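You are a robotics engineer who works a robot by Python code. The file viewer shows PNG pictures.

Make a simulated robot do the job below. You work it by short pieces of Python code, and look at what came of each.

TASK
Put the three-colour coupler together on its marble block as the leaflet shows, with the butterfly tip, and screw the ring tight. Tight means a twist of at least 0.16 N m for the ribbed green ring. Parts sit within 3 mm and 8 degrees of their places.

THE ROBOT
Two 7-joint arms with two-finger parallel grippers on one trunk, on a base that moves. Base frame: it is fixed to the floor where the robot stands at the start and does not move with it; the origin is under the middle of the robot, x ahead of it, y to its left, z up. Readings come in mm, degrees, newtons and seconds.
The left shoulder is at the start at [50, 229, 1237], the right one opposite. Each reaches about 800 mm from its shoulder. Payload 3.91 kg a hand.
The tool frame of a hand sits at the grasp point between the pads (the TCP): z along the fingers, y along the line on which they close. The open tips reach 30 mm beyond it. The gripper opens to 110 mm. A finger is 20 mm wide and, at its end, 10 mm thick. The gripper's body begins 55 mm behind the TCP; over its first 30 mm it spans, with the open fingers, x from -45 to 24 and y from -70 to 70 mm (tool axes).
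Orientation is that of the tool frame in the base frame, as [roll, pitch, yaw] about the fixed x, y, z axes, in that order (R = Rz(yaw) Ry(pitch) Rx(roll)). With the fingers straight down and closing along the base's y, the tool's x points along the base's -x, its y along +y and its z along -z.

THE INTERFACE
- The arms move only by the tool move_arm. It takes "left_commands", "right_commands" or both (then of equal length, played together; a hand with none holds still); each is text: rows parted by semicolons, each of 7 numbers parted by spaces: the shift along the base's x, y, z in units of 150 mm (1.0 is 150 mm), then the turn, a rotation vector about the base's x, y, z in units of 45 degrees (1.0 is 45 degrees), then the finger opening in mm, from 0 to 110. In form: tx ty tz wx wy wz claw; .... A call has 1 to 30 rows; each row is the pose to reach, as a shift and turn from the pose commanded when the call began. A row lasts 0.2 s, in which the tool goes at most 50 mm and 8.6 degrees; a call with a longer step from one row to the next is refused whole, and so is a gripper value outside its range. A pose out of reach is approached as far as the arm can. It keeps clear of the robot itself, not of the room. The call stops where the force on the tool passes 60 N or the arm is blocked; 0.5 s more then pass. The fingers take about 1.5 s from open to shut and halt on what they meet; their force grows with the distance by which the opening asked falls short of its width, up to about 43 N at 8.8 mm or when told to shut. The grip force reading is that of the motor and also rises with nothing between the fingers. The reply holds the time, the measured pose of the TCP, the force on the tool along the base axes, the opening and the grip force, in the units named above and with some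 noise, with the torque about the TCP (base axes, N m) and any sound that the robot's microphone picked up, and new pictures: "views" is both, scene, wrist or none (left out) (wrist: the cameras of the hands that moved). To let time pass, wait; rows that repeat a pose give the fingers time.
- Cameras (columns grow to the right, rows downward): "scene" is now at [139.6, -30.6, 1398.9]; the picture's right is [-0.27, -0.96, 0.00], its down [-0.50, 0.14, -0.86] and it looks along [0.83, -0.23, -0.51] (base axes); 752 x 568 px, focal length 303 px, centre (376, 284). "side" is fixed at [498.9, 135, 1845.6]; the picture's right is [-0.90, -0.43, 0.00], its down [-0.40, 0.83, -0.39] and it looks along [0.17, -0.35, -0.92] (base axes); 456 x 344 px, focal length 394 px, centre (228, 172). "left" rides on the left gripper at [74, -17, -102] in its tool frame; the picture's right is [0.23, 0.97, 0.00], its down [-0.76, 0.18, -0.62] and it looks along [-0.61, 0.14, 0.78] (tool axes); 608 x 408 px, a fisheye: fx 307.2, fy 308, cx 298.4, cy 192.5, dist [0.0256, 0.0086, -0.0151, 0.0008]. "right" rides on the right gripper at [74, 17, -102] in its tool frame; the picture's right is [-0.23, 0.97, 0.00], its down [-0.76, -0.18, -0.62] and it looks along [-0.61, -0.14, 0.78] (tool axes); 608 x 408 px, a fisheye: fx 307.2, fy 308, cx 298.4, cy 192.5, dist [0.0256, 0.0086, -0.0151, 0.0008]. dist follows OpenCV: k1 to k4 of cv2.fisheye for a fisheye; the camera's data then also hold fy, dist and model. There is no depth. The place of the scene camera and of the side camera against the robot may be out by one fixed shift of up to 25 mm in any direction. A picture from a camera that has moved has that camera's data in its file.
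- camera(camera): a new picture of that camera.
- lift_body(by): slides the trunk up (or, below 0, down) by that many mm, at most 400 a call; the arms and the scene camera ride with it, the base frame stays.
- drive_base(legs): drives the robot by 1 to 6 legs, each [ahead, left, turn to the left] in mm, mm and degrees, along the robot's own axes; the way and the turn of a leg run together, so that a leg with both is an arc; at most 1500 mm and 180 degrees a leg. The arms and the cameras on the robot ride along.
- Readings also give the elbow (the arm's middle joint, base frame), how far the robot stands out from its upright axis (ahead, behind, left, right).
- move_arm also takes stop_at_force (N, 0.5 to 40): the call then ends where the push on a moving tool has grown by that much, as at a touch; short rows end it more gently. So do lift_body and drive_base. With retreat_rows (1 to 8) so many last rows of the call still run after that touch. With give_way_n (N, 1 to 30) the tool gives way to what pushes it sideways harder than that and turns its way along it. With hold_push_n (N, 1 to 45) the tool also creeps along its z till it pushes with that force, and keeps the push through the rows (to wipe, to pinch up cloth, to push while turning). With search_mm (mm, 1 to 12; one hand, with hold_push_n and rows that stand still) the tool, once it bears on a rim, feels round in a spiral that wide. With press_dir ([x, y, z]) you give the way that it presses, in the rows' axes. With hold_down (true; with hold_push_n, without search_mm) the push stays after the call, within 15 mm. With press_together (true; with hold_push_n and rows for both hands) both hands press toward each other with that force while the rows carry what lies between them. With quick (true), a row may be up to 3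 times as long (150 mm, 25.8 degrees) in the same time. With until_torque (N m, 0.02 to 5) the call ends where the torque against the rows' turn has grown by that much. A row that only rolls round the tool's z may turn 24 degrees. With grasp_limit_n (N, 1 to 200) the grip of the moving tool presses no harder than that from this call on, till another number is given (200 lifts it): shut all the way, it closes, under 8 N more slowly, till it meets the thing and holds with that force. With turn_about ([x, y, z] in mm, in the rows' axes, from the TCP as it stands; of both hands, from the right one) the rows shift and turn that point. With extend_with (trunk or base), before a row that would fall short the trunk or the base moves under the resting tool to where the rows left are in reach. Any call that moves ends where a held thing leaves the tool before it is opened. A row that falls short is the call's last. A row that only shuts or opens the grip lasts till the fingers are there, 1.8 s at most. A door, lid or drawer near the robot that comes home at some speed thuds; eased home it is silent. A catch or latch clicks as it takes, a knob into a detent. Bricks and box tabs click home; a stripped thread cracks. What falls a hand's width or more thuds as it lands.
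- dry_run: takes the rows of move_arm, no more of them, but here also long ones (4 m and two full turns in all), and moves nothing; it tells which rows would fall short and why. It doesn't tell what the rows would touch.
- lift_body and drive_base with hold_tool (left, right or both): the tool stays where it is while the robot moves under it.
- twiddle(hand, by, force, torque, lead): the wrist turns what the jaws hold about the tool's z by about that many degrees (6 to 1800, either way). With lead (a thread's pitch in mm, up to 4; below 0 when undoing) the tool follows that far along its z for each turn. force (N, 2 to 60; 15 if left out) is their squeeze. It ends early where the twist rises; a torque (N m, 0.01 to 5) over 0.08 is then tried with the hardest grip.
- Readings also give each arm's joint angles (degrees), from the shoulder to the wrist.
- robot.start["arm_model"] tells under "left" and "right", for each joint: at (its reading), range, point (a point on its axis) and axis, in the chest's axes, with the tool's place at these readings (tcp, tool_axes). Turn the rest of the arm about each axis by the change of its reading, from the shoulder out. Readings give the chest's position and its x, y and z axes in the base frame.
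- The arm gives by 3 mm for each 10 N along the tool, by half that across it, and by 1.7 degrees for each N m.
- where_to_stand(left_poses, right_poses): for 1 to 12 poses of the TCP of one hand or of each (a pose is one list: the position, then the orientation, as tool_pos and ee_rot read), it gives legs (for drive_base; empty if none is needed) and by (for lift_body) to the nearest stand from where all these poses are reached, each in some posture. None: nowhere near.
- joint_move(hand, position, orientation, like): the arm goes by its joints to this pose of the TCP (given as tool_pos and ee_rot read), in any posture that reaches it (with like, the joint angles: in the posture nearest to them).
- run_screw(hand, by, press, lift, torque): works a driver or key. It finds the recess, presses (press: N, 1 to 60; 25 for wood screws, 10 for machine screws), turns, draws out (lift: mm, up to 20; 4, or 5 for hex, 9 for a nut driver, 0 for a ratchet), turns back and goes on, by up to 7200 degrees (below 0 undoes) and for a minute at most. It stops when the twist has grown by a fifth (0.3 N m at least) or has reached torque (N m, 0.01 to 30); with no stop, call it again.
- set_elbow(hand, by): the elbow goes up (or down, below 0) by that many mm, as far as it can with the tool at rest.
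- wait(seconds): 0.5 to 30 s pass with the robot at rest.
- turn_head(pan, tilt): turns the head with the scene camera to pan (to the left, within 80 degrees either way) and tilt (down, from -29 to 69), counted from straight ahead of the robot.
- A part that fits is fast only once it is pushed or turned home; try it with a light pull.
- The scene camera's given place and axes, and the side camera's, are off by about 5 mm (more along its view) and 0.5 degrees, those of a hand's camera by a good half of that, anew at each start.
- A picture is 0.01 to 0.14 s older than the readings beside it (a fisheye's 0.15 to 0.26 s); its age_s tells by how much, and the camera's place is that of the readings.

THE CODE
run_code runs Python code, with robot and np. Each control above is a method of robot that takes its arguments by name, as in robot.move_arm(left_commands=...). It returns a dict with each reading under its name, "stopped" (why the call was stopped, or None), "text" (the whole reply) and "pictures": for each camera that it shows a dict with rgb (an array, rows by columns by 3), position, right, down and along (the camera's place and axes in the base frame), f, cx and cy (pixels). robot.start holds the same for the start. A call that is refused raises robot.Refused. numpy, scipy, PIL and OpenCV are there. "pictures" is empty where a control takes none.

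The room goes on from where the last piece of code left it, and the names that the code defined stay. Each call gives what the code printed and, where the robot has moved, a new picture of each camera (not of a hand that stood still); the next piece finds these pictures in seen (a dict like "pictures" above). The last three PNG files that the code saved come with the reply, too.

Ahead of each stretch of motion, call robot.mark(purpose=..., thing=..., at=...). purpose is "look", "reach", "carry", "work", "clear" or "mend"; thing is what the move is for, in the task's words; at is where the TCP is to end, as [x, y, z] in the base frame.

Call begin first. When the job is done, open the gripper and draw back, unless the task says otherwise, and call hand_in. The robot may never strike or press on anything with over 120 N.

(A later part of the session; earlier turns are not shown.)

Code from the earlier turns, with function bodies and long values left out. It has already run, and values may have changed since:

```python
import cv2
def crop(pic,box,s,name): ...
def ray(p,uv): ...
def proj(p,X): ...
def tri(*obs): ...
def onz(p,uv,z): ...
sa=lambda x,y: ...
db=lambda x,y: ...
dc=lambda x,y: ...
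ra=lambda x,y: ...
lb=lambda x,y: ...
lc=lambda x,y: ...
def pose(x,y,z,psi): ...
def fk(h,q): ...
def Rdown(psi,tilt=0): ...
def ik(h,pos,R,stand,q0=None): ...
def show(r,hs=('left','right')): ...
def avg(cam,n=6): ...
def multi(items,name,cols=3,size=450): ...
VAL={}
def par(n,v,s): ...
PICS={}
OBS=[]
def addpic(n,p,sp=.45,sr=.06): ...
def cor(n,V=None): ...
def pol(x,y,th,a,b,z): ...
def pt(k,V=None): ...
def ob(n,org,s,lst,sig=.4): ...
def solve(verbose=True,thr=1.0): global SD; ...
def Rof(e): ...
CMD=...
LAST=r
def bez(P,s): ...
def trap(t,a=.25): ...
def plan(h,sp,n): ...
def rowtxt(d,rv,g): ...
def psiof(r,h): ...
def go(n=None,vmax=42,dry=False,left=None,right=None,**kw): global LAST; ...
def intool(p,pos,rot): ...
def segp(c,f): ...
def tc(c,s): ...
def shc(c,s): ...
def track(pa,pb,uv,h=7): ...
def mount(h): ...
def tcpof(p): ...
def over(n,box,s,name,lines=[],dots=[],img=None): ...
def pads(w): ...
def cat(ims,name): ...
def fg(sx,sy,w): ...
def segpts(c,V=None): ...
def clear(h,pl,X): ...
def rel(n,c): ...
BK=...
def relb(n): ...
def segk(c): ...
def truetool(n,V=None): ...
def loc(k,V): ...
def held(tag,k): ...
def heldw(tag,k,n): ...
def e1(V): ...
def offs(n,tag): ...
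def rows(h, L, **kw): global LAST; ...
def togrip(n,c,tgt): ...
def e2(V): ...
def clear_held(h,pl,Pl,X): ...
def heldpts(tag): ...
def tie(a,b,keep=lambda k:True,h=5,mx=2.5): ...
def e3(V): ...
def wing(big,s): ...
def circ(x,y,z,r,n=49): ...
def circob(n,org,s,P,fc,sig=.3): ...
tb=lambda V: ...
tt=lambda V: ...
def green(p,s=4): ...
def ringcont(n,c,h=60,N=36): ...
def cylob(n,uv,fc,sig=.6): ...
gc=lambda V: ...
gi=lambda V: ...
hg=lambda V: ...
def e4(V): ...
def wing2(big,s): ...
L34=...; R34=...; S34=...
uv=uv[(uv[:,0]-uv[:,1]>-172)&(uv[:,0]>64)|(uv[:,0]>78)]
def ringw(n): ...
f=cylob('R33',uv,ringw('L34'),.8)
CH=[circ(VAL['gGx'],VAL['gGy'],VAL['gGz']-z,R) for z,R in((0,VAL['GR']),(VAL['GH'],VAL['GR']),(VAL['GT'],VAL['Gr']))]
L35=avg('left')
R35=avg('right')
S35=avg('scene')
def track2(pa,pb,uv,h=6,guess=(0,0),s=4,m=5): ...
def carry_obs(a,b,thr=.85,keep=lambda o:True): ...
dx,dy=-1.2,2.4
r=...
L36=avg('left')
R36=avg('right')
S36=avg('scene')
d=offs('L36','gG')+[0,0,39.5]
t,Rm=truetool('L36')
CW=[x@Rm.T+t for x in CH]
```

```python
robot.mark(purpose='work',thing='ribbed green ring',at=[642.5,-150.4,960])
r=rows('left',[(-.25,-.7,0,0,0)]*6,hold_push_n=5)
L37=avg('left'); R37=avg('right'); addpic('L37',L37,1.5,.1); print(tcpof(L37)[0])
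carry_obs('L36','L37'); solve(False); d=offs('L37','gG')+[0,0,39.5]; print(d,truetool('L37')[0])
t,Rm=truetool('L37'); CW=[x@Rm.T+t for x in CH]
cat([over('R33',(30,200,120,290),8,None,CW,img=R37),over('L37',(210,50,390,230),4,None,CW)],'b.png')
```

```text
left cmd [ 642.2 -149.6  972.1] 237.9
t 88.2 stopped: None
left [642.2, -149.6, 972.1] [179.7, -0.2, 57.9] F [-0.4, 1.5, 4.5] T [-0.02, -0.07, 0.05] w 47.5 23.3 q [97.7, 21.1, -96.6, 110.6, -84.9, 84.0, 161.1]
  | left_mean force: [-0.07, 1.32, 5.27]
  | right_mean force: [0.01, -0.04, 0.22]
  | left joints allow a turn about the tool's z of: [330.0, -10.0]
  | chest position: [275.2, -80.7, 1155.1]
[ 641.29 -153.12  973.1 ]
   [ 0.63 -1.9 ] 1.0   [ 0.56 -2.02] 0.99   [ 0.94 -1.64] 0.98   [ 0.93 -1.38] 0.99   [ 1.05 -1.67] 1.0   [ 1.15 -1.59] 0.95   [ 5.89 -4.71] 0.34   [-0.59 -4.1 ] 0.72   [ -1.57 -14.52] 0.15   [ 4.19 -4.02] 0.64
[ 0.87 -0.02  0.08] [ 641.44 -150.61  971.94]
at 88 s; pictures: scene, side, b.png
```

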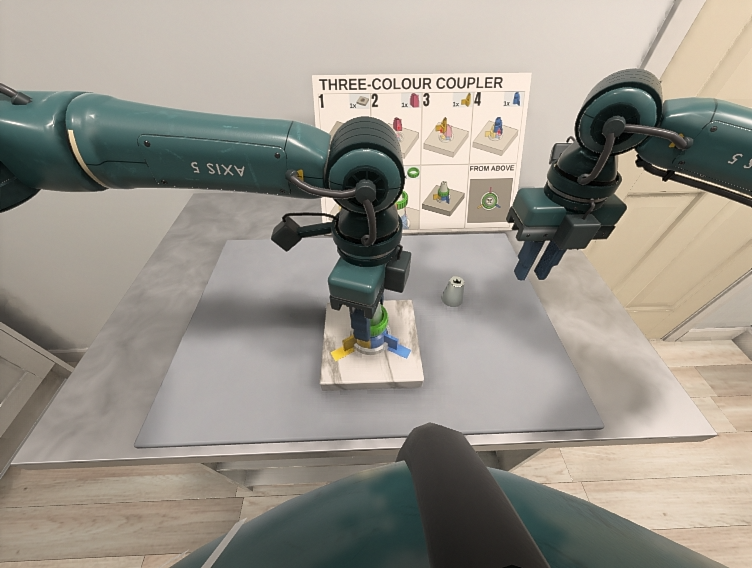

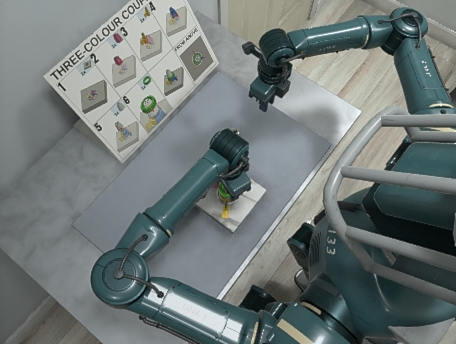

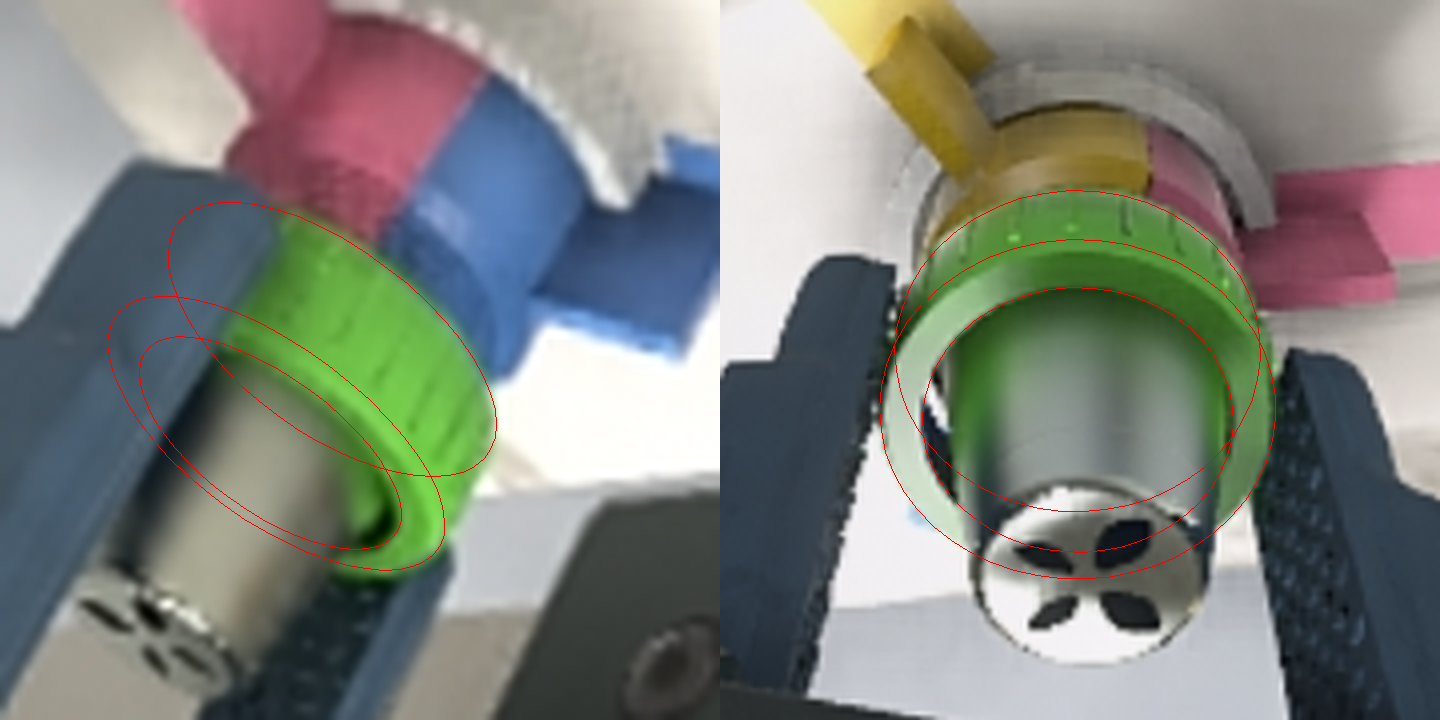

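```python
def ecc(): return (Rdown(CMD['left']['psi'])@[VAL['gGx'],VAL['gGy'],0]).tolist()
r=rows('left',[(1.0*min(1,i/4),-.55*min(1,i/4),0,-4*i,0) for i in range(1,9)],hold_push_n=4,until_torque=0.12,turn_about=ecc())
L38=avg('left'); R38=avg('right'); S38=avg('scene'); addpic('L38',L38,1.5,.1); print(tcpof(L38)[0])
cat([over('R33',(30,200,120,290),8,None,CW,img=R38),over('L38',(210,50,390,230),4,None)],'b.png')
```

```text
left cmd [ 644.1 -149.8  968.9] 205.9
t 90.2 stopped: None
left [644.1, -149.8, 968.9] [179.9, -0.1, 25.9] F [0.7, 1.0, 2.4] T [0.02, -0.02, 0.06] w 47.5 23.2 q [96.2, 21.2, -95.9, 110.3, -86.0, 84.6, 129.1]
  | left joints allow a turn about the tool's z of: [300.0, -40.0]
  | chest position: [275.3, -80.8, 1155.1]
[ 642.09 -152.57  968.49]
at 90 s; pictures: scene, left, side, b.png
```

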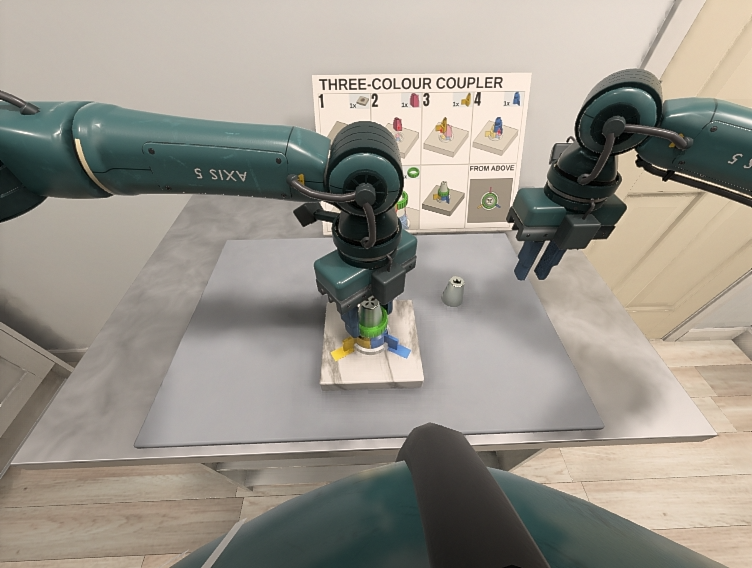

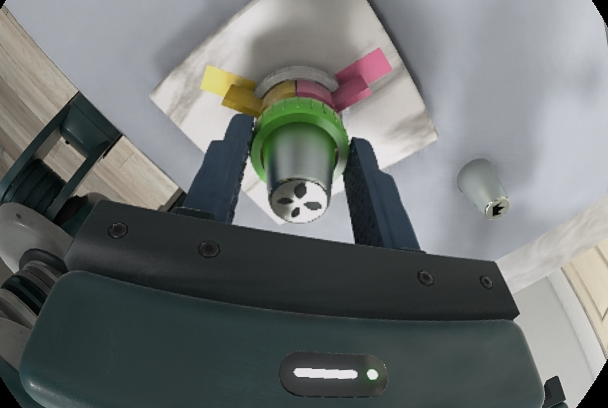

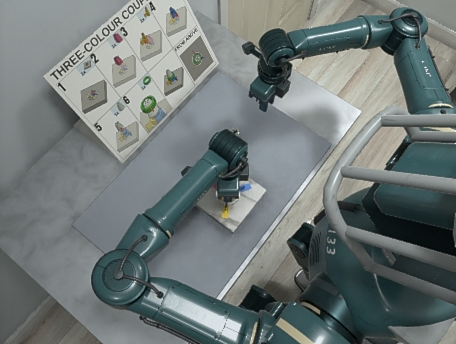

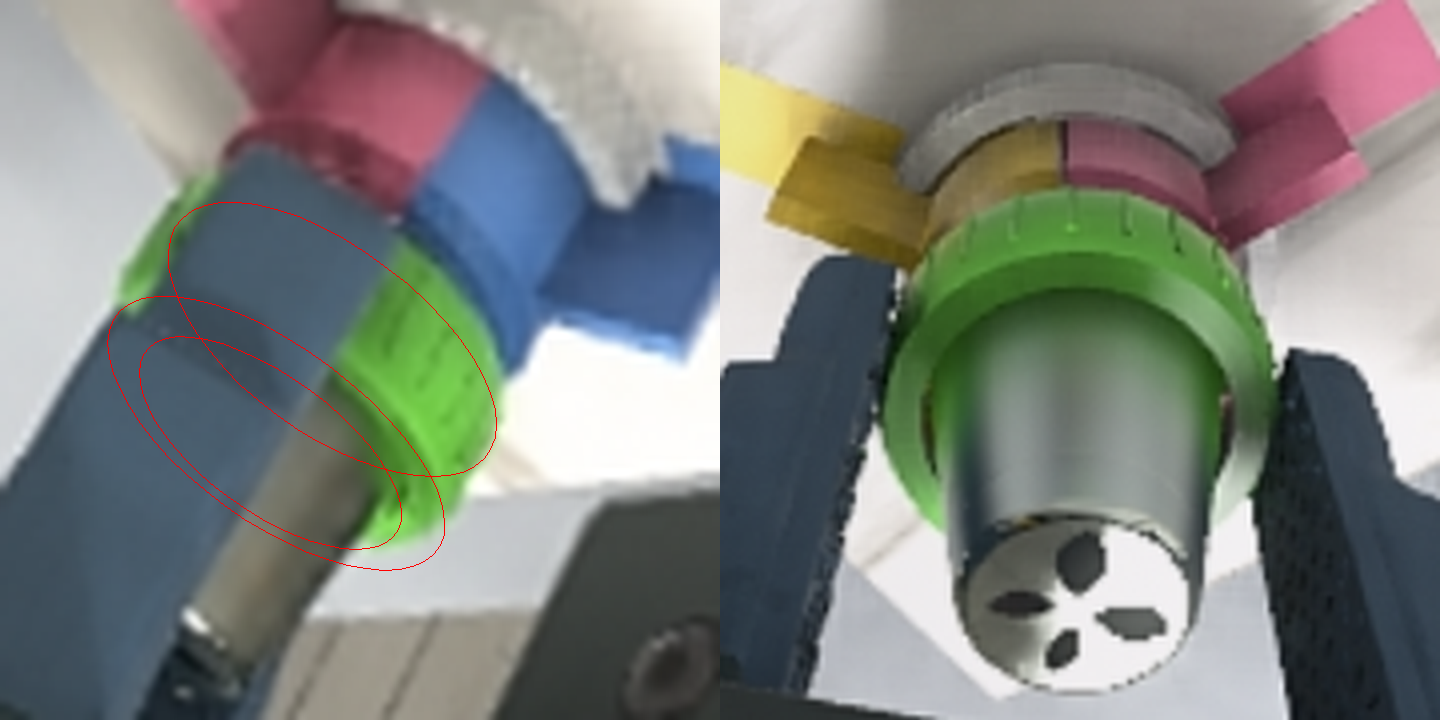

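```python
def turnrows(total,step,g,dz=0,dxy=(0,0)):
    n=int(np.ceil(abs(total)/step/0.9)); t=trap(np.arange(1,n+1)/n,.1)
    return [(dxy[0]*min(1,4*x),dxy[1]*min(1,4*x),dz*x,total*x,g) for x in t]
r=rows('left',turnrows(-290,16,0),hold_push_n=4,until_torque=0.11,turn_about=ecc())
L39=avg('left'); R39=avg('right'); S39=avg('scene'); addpic('L39',L39,1.5,.1); print(tcpof(L39)[0])
cat([over('R33',(20,180,130,290),6.5,None,img=R39),over('L39',(190,30,410,250),3.3,None)],'b.png')
```

```text
left cmd [ 642.2 -149.2  966.7] 275.9
t 94.8 stopped: None
left [642.2, -149.2, 966.7] [179.8, -0.3, 95.9] F [0.4, 2.0, 2.7] T [0.06, -0.04, 0.03] w 47.5 23.8 q [90.7, 21.3, -90.5, 110.3, -89.6, 89.9, -160.6]
  | left joints allow a turn about the tool's z of: [10.0, -330.0]
  | chest position: [275.3, -80.6, 1155.1]
[ 641.97 -150.38  966.8 ]
at 95 s; pictures: scene, left, side, b.png
```

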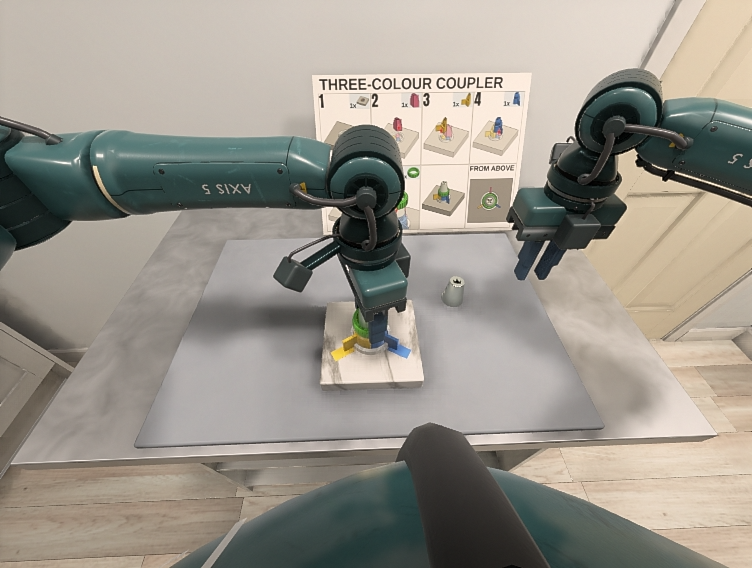

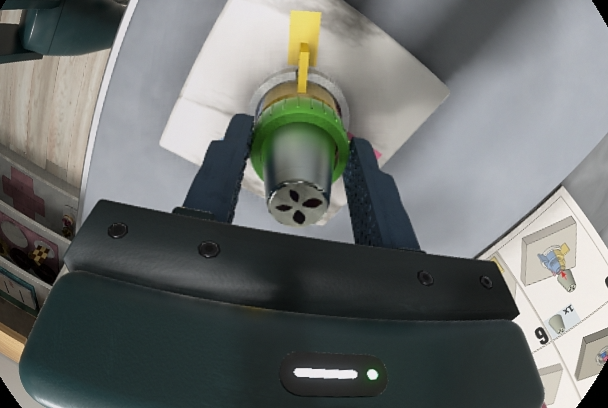

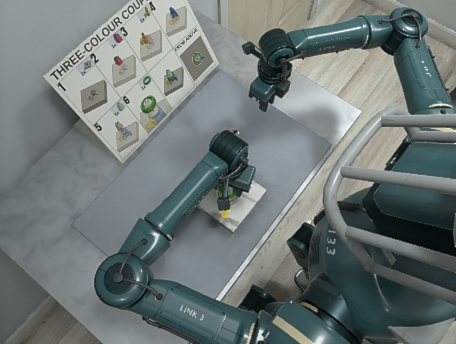

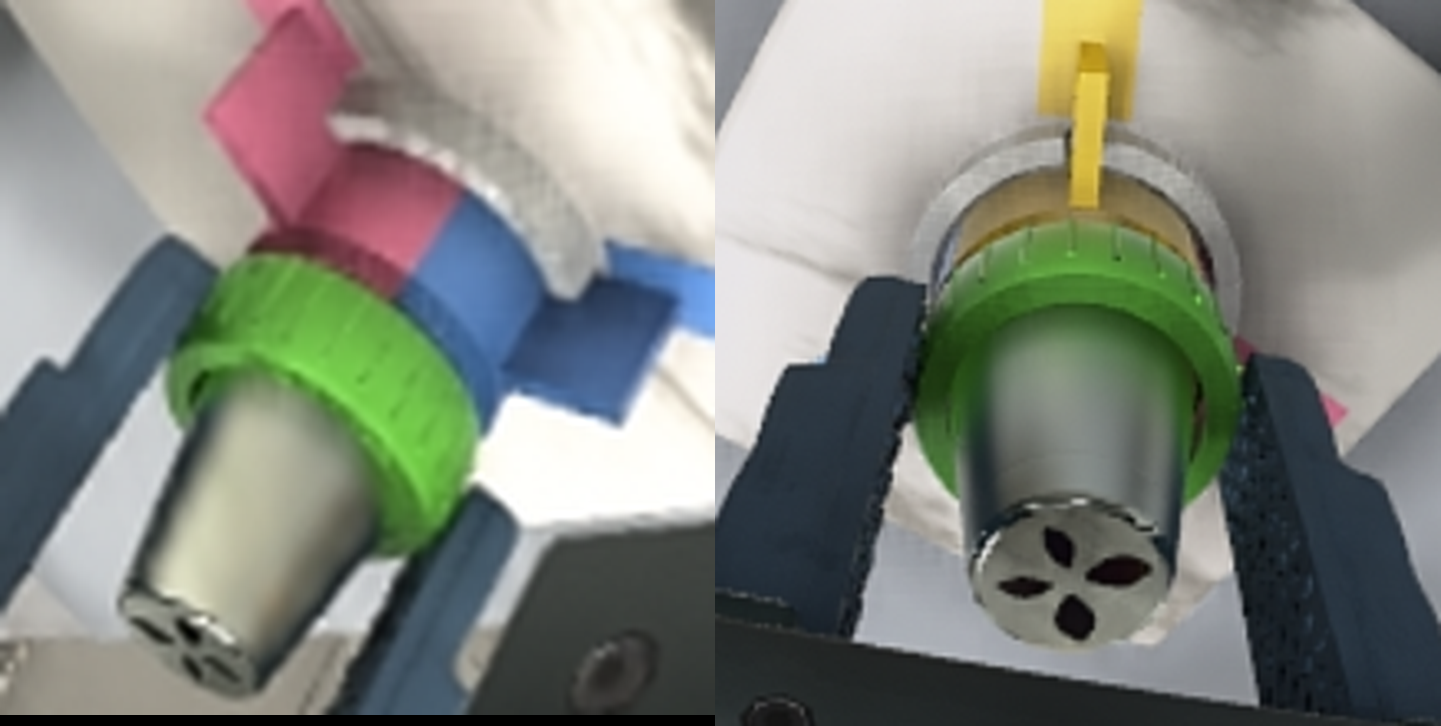

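```python
CMD['left']['psi']=-84.1
def rows(h,L,**kw):
    global LAST
    L=np.array(L,float); q0=LAST[h+'_joint angles'][6]; r=robot.move_arm(**{h+'_commands':rowtxt(L[:,:3],np.c_[0*L[:,:2],L[:,3]],L[:,4])},**kw); LAST=r
    CMD[h]['psi']+=r[h+'_joint angles'][6]-q0
    CMD[h].update(p=np.array(r[h+'_tool_pos'],float),psi=psiof(r,h),g=L[-1,4])
    print(h,'psi',round(CMD[h]['psi'],2)); show(r,[h]); return r
r=rows('left',[(0,0,1,0,0),(0,0,1,0,58)])
if r['left_grip_width']>55:
    r=rows('left',turnrows(324,23.5,58)+[(0,0,0,324,58)])
L40=avg('left'); R40=avg('right'); S40=avg('scene'); addpic('L40',L40,1.5,.1); print(tcpof(L40)[0])
carry_obs('L36','L40',keep=lambda o:not callable(o[1])); solve(False); print(truetool('L40')[0]-[VAL['bx'],VAL['by'],VAL['bz']])
CN=[circ(VAL['bx'],VAL['by'],VAL['bz']+34+z,R) for z,R in((0,VAL['GR']),(VAL['GH'],VAL['GR']),(VAL['GT'],VAL['Gr']))]
WK=[wing2(a,b) for a in(0,1) for b in(1,-1)]
over('L40',(180,10,420,240),5,'a.png',CN,dots=[pt(k) for k in BK+WK])
over('R33',(20,180,130,290),7,'b.png',CN,img=R40)
```

```text
left psi -84.2
t 95.5 stopped: None
left [642.2, -149.3, 966.6] [179.9, -0.3, 95.8] F [0.7, 0.3, -0.4] T [-0.03, 0.0, 0.01] w 57.6 0.0 q [90.7, 21.3, -90.5, 110.4, -89.6, 89.8, -160.6]
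  | left joints allow a turn about the tool's z of: [10.0, -330.0]
  | chest position: [275.4, -80.9, 1155.1]
left psi 240.1
t 99.1 stopped: None
left [642.4, -150.7, 965.2] [179.9, -0.1, 60.1] F [0.2, -0.4, 0.2] T [0.02, 0.01, 0.05] w 57.6 0.1 q [91.6, 21.3, -91.7, 110.2, -89.1, 88.4, 163.4]
  | left joints allow a turn about the tool's z of: [330.0, -10.0]
  | chest position: [275.5, -80.9, 1155.7]
[ 642.32 -152.34  965.94]
   [-3.64 -0.71] 0.99   [-3.8  -0.76] 0.85   [-1.    0.73] 0.99   [ 4.99 -1.  ] 0.98   [ 5.08 -0.19] 0.99   [ 2.86 -0.05] 0.97
[-0.46 -0.38 65.88]
at 99 s; pictures: scene, left, side, a.png, b.png
```

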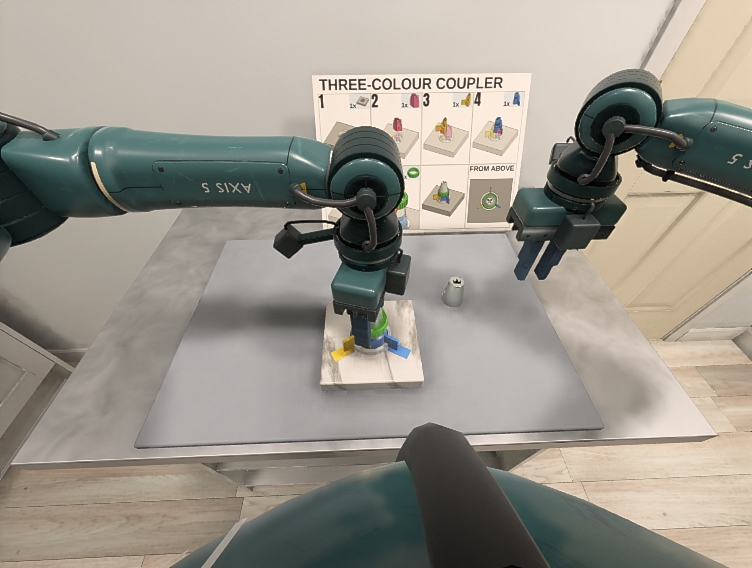

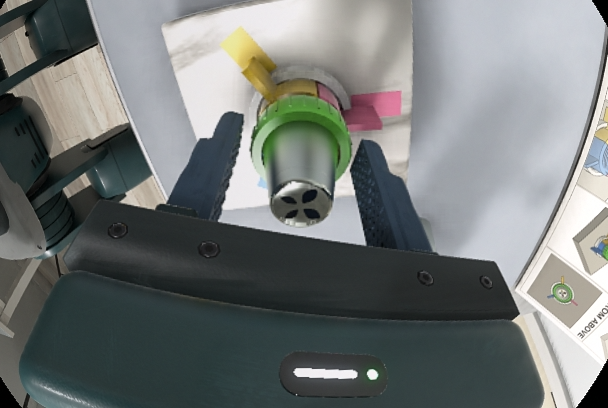

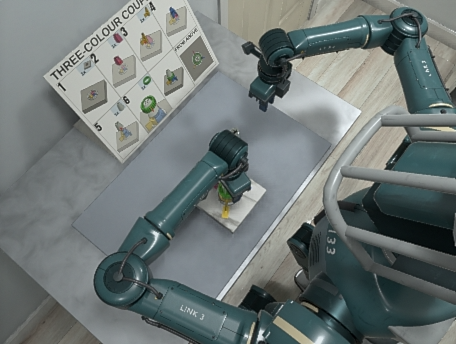

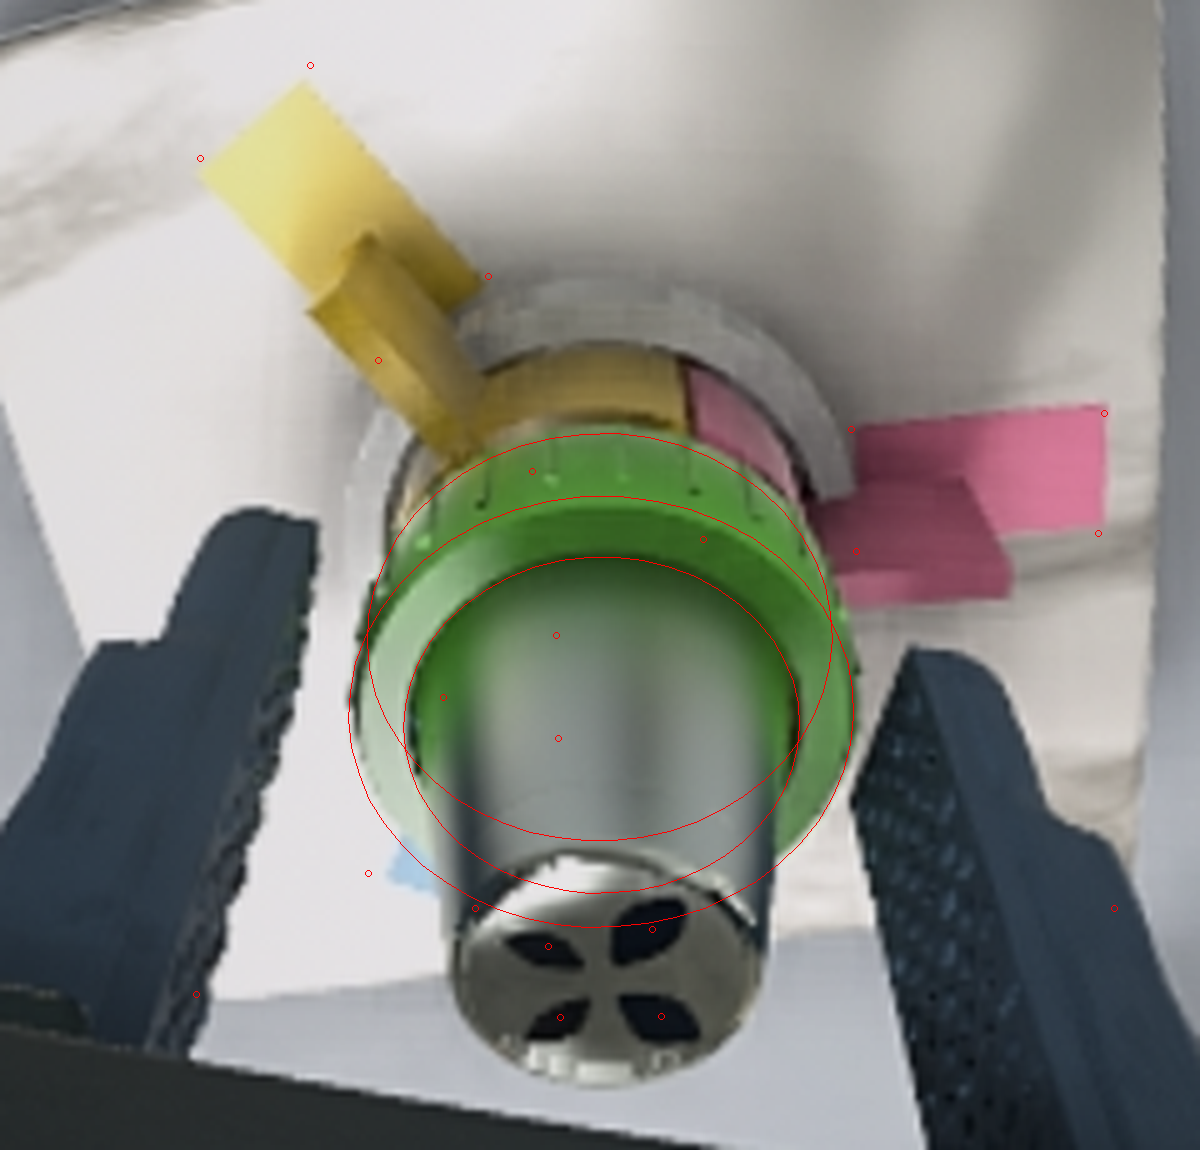

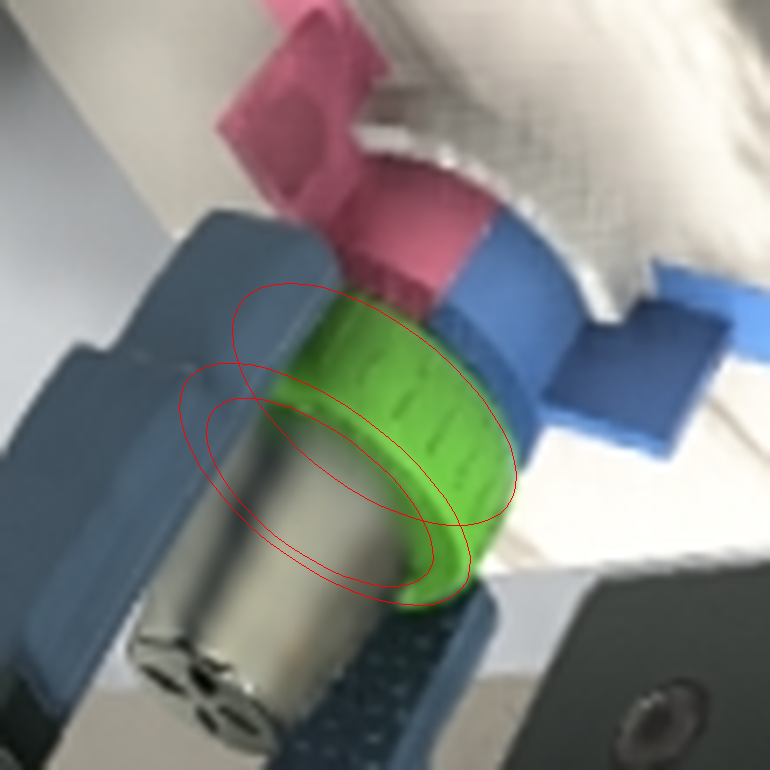

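```python
OBS[:]=[o for o in OBS if o[0]!='L40']
r=rows('left',[(0,0,0,0,0)],grasp_limit_n=12)
r=rows('left',turnrows(-324,14,0),hold_push_n=3,until_torque=0.09)
L41=avg('left'); R41=avg('right'); S41=avg('scene'); addpic('L41',L41,1.5,.1); print(tcpof(L41)[0])
cat([over('R33',(20,180,130,290),6.5,None,CN,img=R41),over('L41',(190,10,410,250),3.3,None)],'b.png')
```

```text
left psi 239.8
t 100.0 stopped: None
left [642.3, -150.7, 965.1] [179.9, -0.1, 59.8] F [0.5, -0.9, 0.4] T [0.02, 0.02, -0.01] w 47.7 9.8 q [91.5, 21.3, -91.7, 110.2, -89.1, 88.4, 163.2]
  | left_mean force: [0.02, 0.0, -0.05]
  | right_mean force: [0.18, -0.12, -0.23]
  | left joints allow a turn about the tool's z of: [330.0, -10.0]
  | chest position: [275.4, -80.9, 1155.7]
left psi -84.2
t 105.6 stopped: None
left [642.6, -150.2, 962.4] [180.0, 0.0, 95.8] F [-0.4, 0.4, 3.2] T [-0.04, -0.06, 0.04] w 47.7 9.7 q [89.1, 21.4, -89.7, 110.3, -90.7, 90.3, -161.0]
  | left joints allow a turn about the tool's z of: [10.0, -330.0]
  | chest position: [275.3, -80.9, 1155.7]
[ 640.58 -152.27  962.4 ]
at 106 s; pictures: scene, left, side, b.png
```

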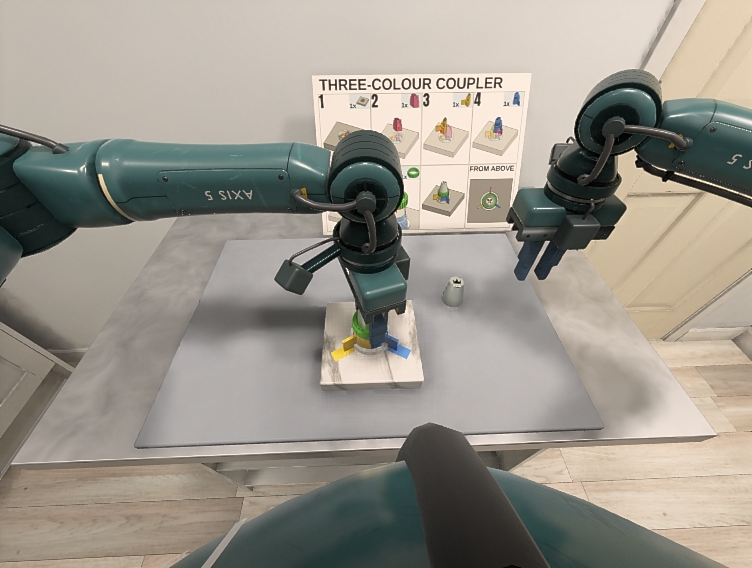

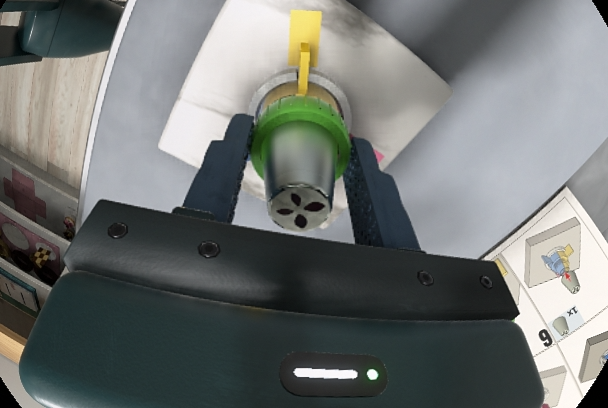

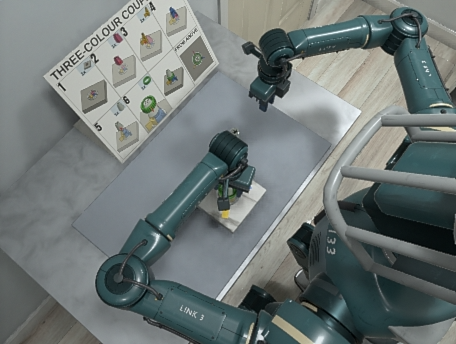

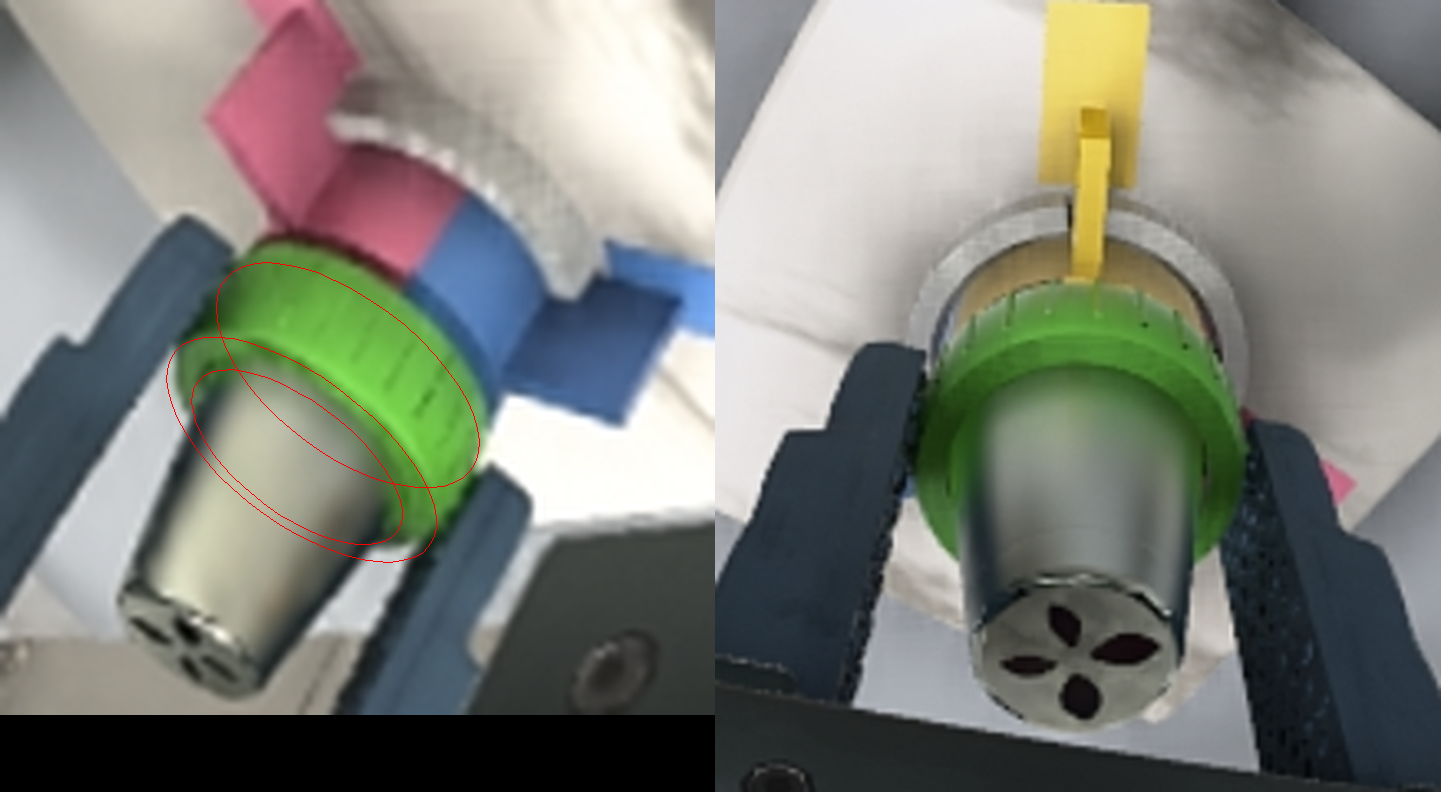

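```python
r=rows('left',[(0,0,2,0,0),(0,0,2,0,58)])
if r['left_grip_width']>55:
    r=rows('left',turnrows(300,23.5,58))
    r=rows('left',[(0,0,0,0,0)],grasp_limit_n=12)
    r=rows('left',turnrows(-300,11.2,0),hold_push_n=3,until_torque=0.09)
L42=avg('left'); R42=avg('right'); S42=avg('scene'); addpic('L42',L42,1.5,.1); print(tcpof(L42)[0])
cat([over('R33',(20,180,130,290),6.5,None,CN,img=R42),over('L42',(190,10,410,250),3.3,None,dots=[pt(k) for k in BK+WK])],'b.png')
```

```text
left psi -84.4
t 106.3 stopped: None
left [641.7, -151.1, 964.6] [180.0, -0.2, 95.6] F [-0.5, -0.2, 0.5] T [-0.01, 0.0, 0.0] w 57.8 0.1 q [89.3, 21.2, -89.6, 110.1, -90.5, 90.5, -161.1]
  | left joints allow a turn about the tool's z of: [10.0, -330.0]
  | chest position: [275.4, -80.9, 1155.7]
left psi 216.2
t 109.7 stopped: None
left [642.9, -151.1, 963.9] [179.8, 0.0, 36.2] F [-0.8, -0.1, 0.9] T [-0.03, -0.01, -0.01] w 57.8 0.0 q [87.8, 21.2, -88.1, 110.3, -91.6, 91.8, 139.6]
  | left joints allow a turn about the tool's z of: [310.0, -30.0]
  | chest position: [275.4, -80.9, 1155.1]
left psi 215.8
t 110.9 stopped: None
left [642.8, -151.1, 963.8] [179.9, -0.1, 35.8] F [0.3, 1.0, -0.6] T [0.01, -0.02, -0.02] w 47.7 8.9 q [87.8, 21.2, -88.1, 110.2, -91.6, 91.8, 139.2]
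  | left_mean force: [-0.01, -0.16, -0.18]
  | right_mean force: [0.03, 0.11, 0.19]
  | left joints allow a turn about the tool's z of: [310.0, -30.0]
  | chest position: [275.4, -80.9, 1155.1]
left psi 141.8
t 113.3 stopped: stopped in row 10 (left hand): the torque grew by the amount asked; the commanded pose is now the measured one
left [640.9, -151.8, 964.2] [179.9, -0.4, -38.2] F [-0.9, -2.4, 0.9] T [-0.16, 0.02, -0.13] w 46.9 11.4 q [87.8, 21.5, -88.2, 110.7, -91.9, 91.4, 65.2]
  | left joints allow a turn about the tool's z of: [230.0, -110.0]
  | chest position: [275.3, -81.2, 1155.0]
  | stopped in row 10 (left hand): the torque grew by the amount asked; the commanded pose is now the measured one
[ 640.5  -151.53  961.1 ]
at 113 s; pictures: scene, left, side, b.png
```

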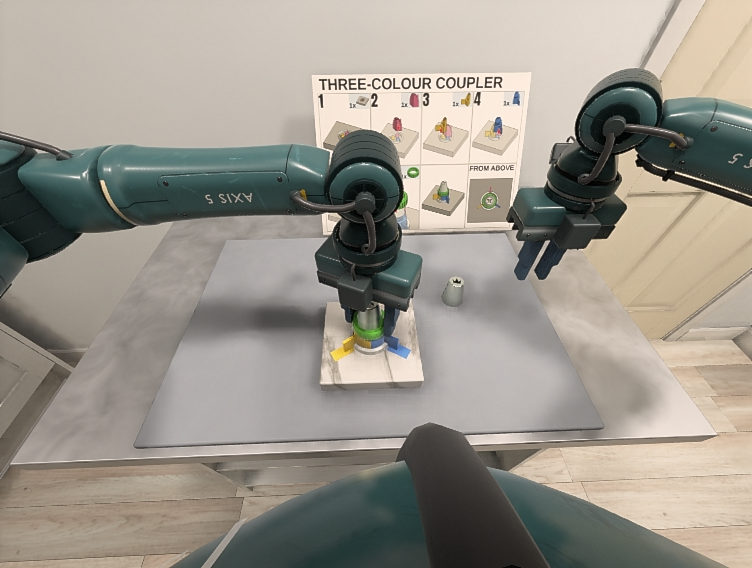

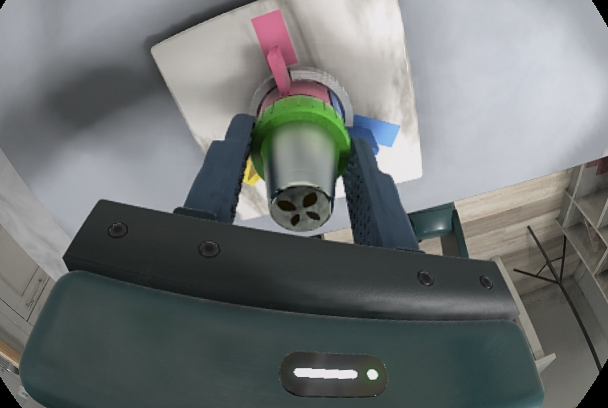

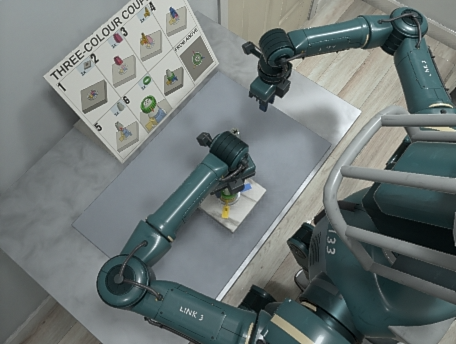

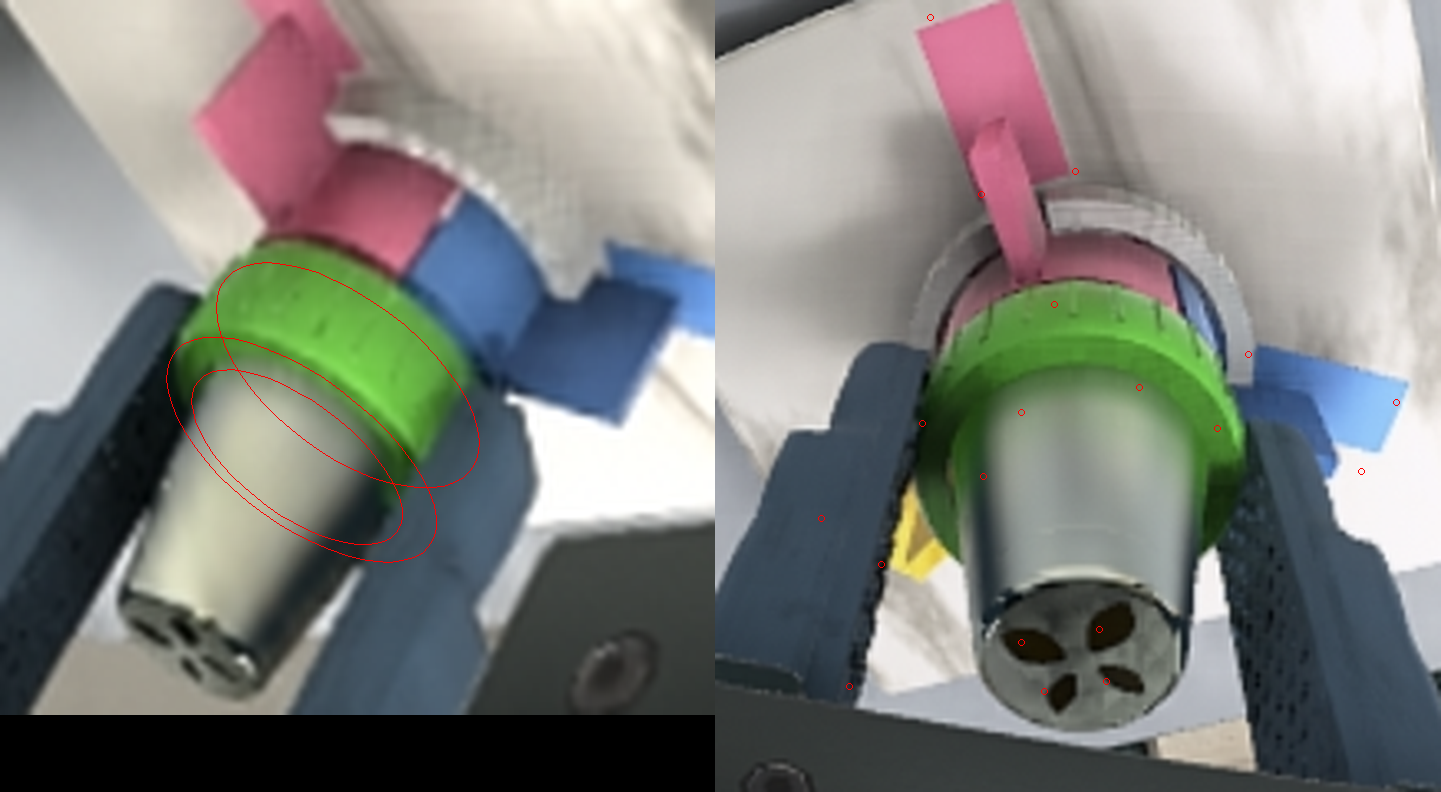

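```python
r=rows('left',[(0.2,-.2,0,-1.5*i,0) for i in range(1,5)],grasp_limit_n=25,until_torque=0.36)
L43=avg('left'); R43=avg('right'); addpic('L43',L43,1.5,.1); print(tcpof(L43)[0])
cat([over('R33',(20,180,130,290),6.5,None,img=R43),over('L43',(190,10,410,250),3.3,None,dots=[pt(k) for k in BK+WK])],'b.png')
```

```text
left psi 135.6
t 114.5 stopped: None
left [641.1, -150.3, 963.1] [-180.0, -0.2, -44.4] F [0.5, 0.4, -0.1] T [0.02, 0.0, 0.01] w 46.6 24.9 q [87.9, 21.5, -88.1, 110.6, -91.7, 91.7, 59.2]
  | left joints allow a turn about the tool's z of: [230.0, -110.0]
  | chest position: [275.5, -80.8, 1155.0]
[ 639.75 -150.44  963.14]
at 114 s; pictures: scene, left, side, b.png
```

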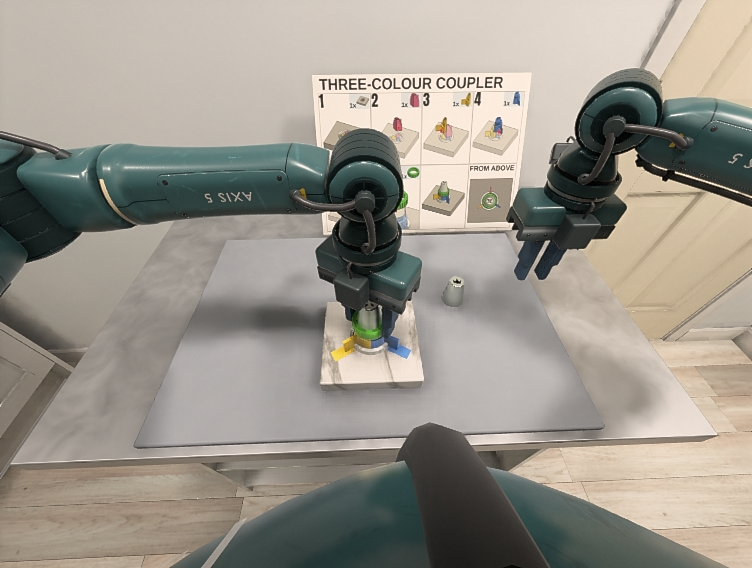

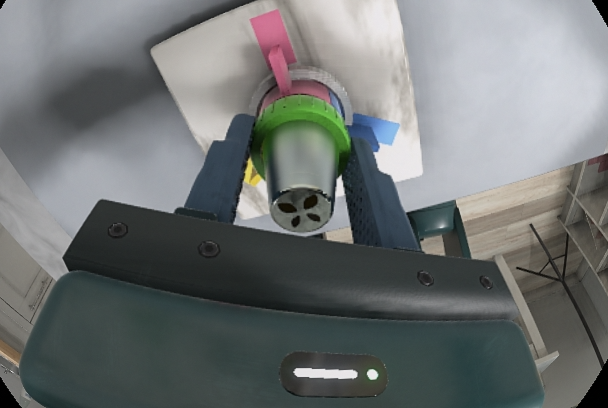

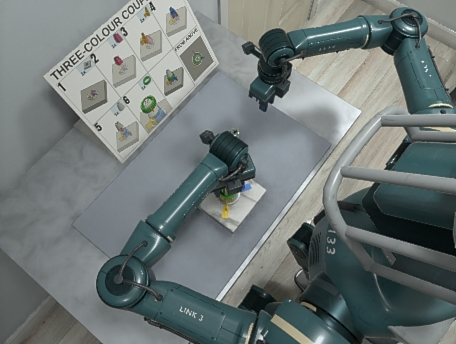

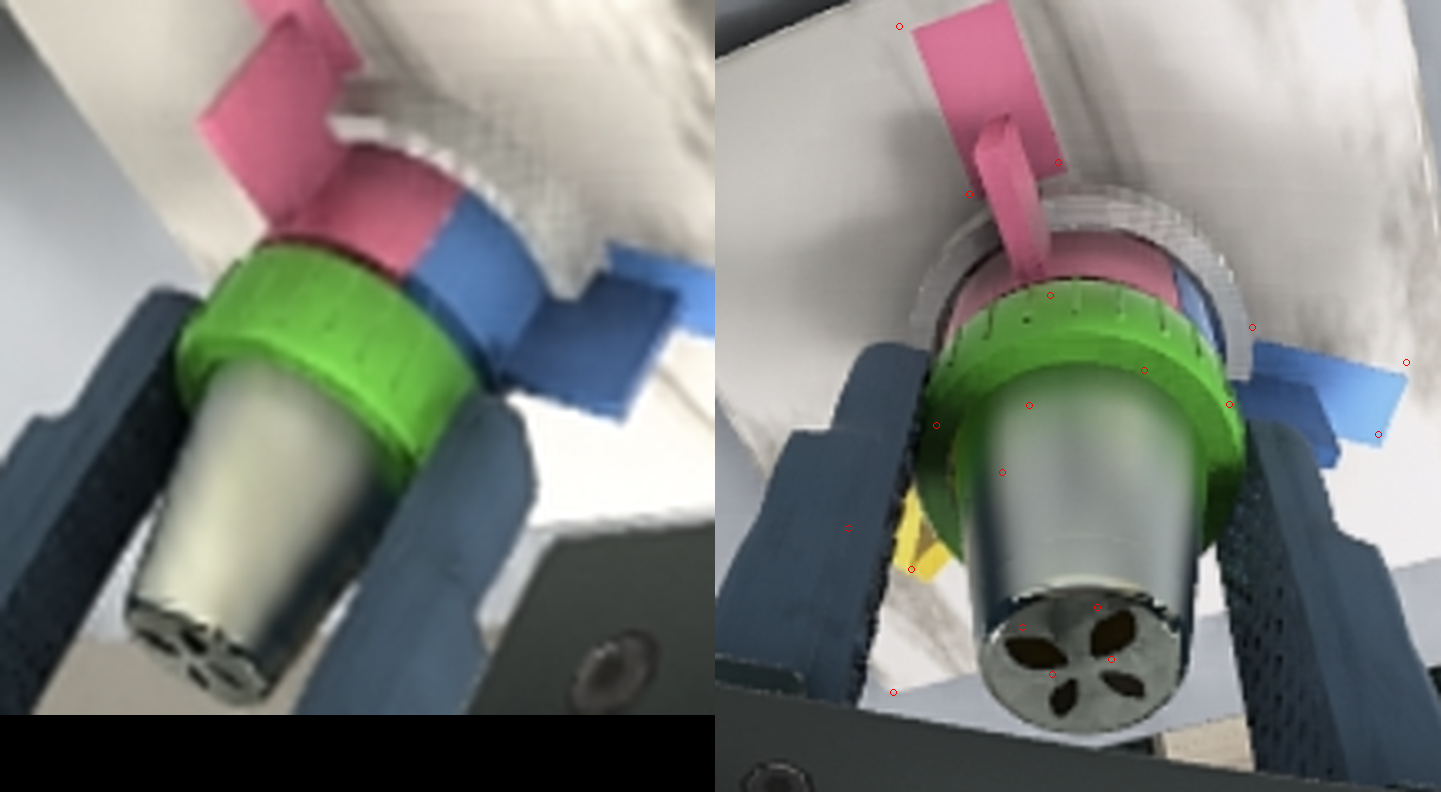

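```python
r=rows('left',[(0.5,0,0,-1.0*i,0) for i in range(1,11)],hold_push_n=3,until_torque=0.22)
L44=avg('left'); R44=avg('right'); addpic('L44',L44,1.5,.1); print(tcpof(L44)[0])
cat([over('R33',(20,180,130,290),6.5,None,img=R44),over('L44',(190,10,410,250),3.3,None,dots=[pt(k) for k in BK+WK])],'b.png')
```

```text
left psi 127.0
t 119.1 stopped: stopped in row 10 (left hand): the torque grew by the amount asked; the commanded pose is now the measured one
left [641.0, -150.3, 962.0] [-179.7, -0.3, -53.0] F [0.5, -0.6, 0.4] T [-0.01, -0.04, 0.08] w 46.6 24.2 q [87.9, 21.5, -88.3, 110.7, -91.9, 91.7, 50.6]
  | left joints allow a turn about the tool's z of: [220.0, -120.0]
  | chest position: [275.4, -80.9, 1155.0]
  | stopped in row 10 (left hand): the torque grew by the amount asked; the commanded pose is now the measured one
[ 640.78 -150.56  962.4 ]
at 119 s; pictures: scene, left, side, b.png
```

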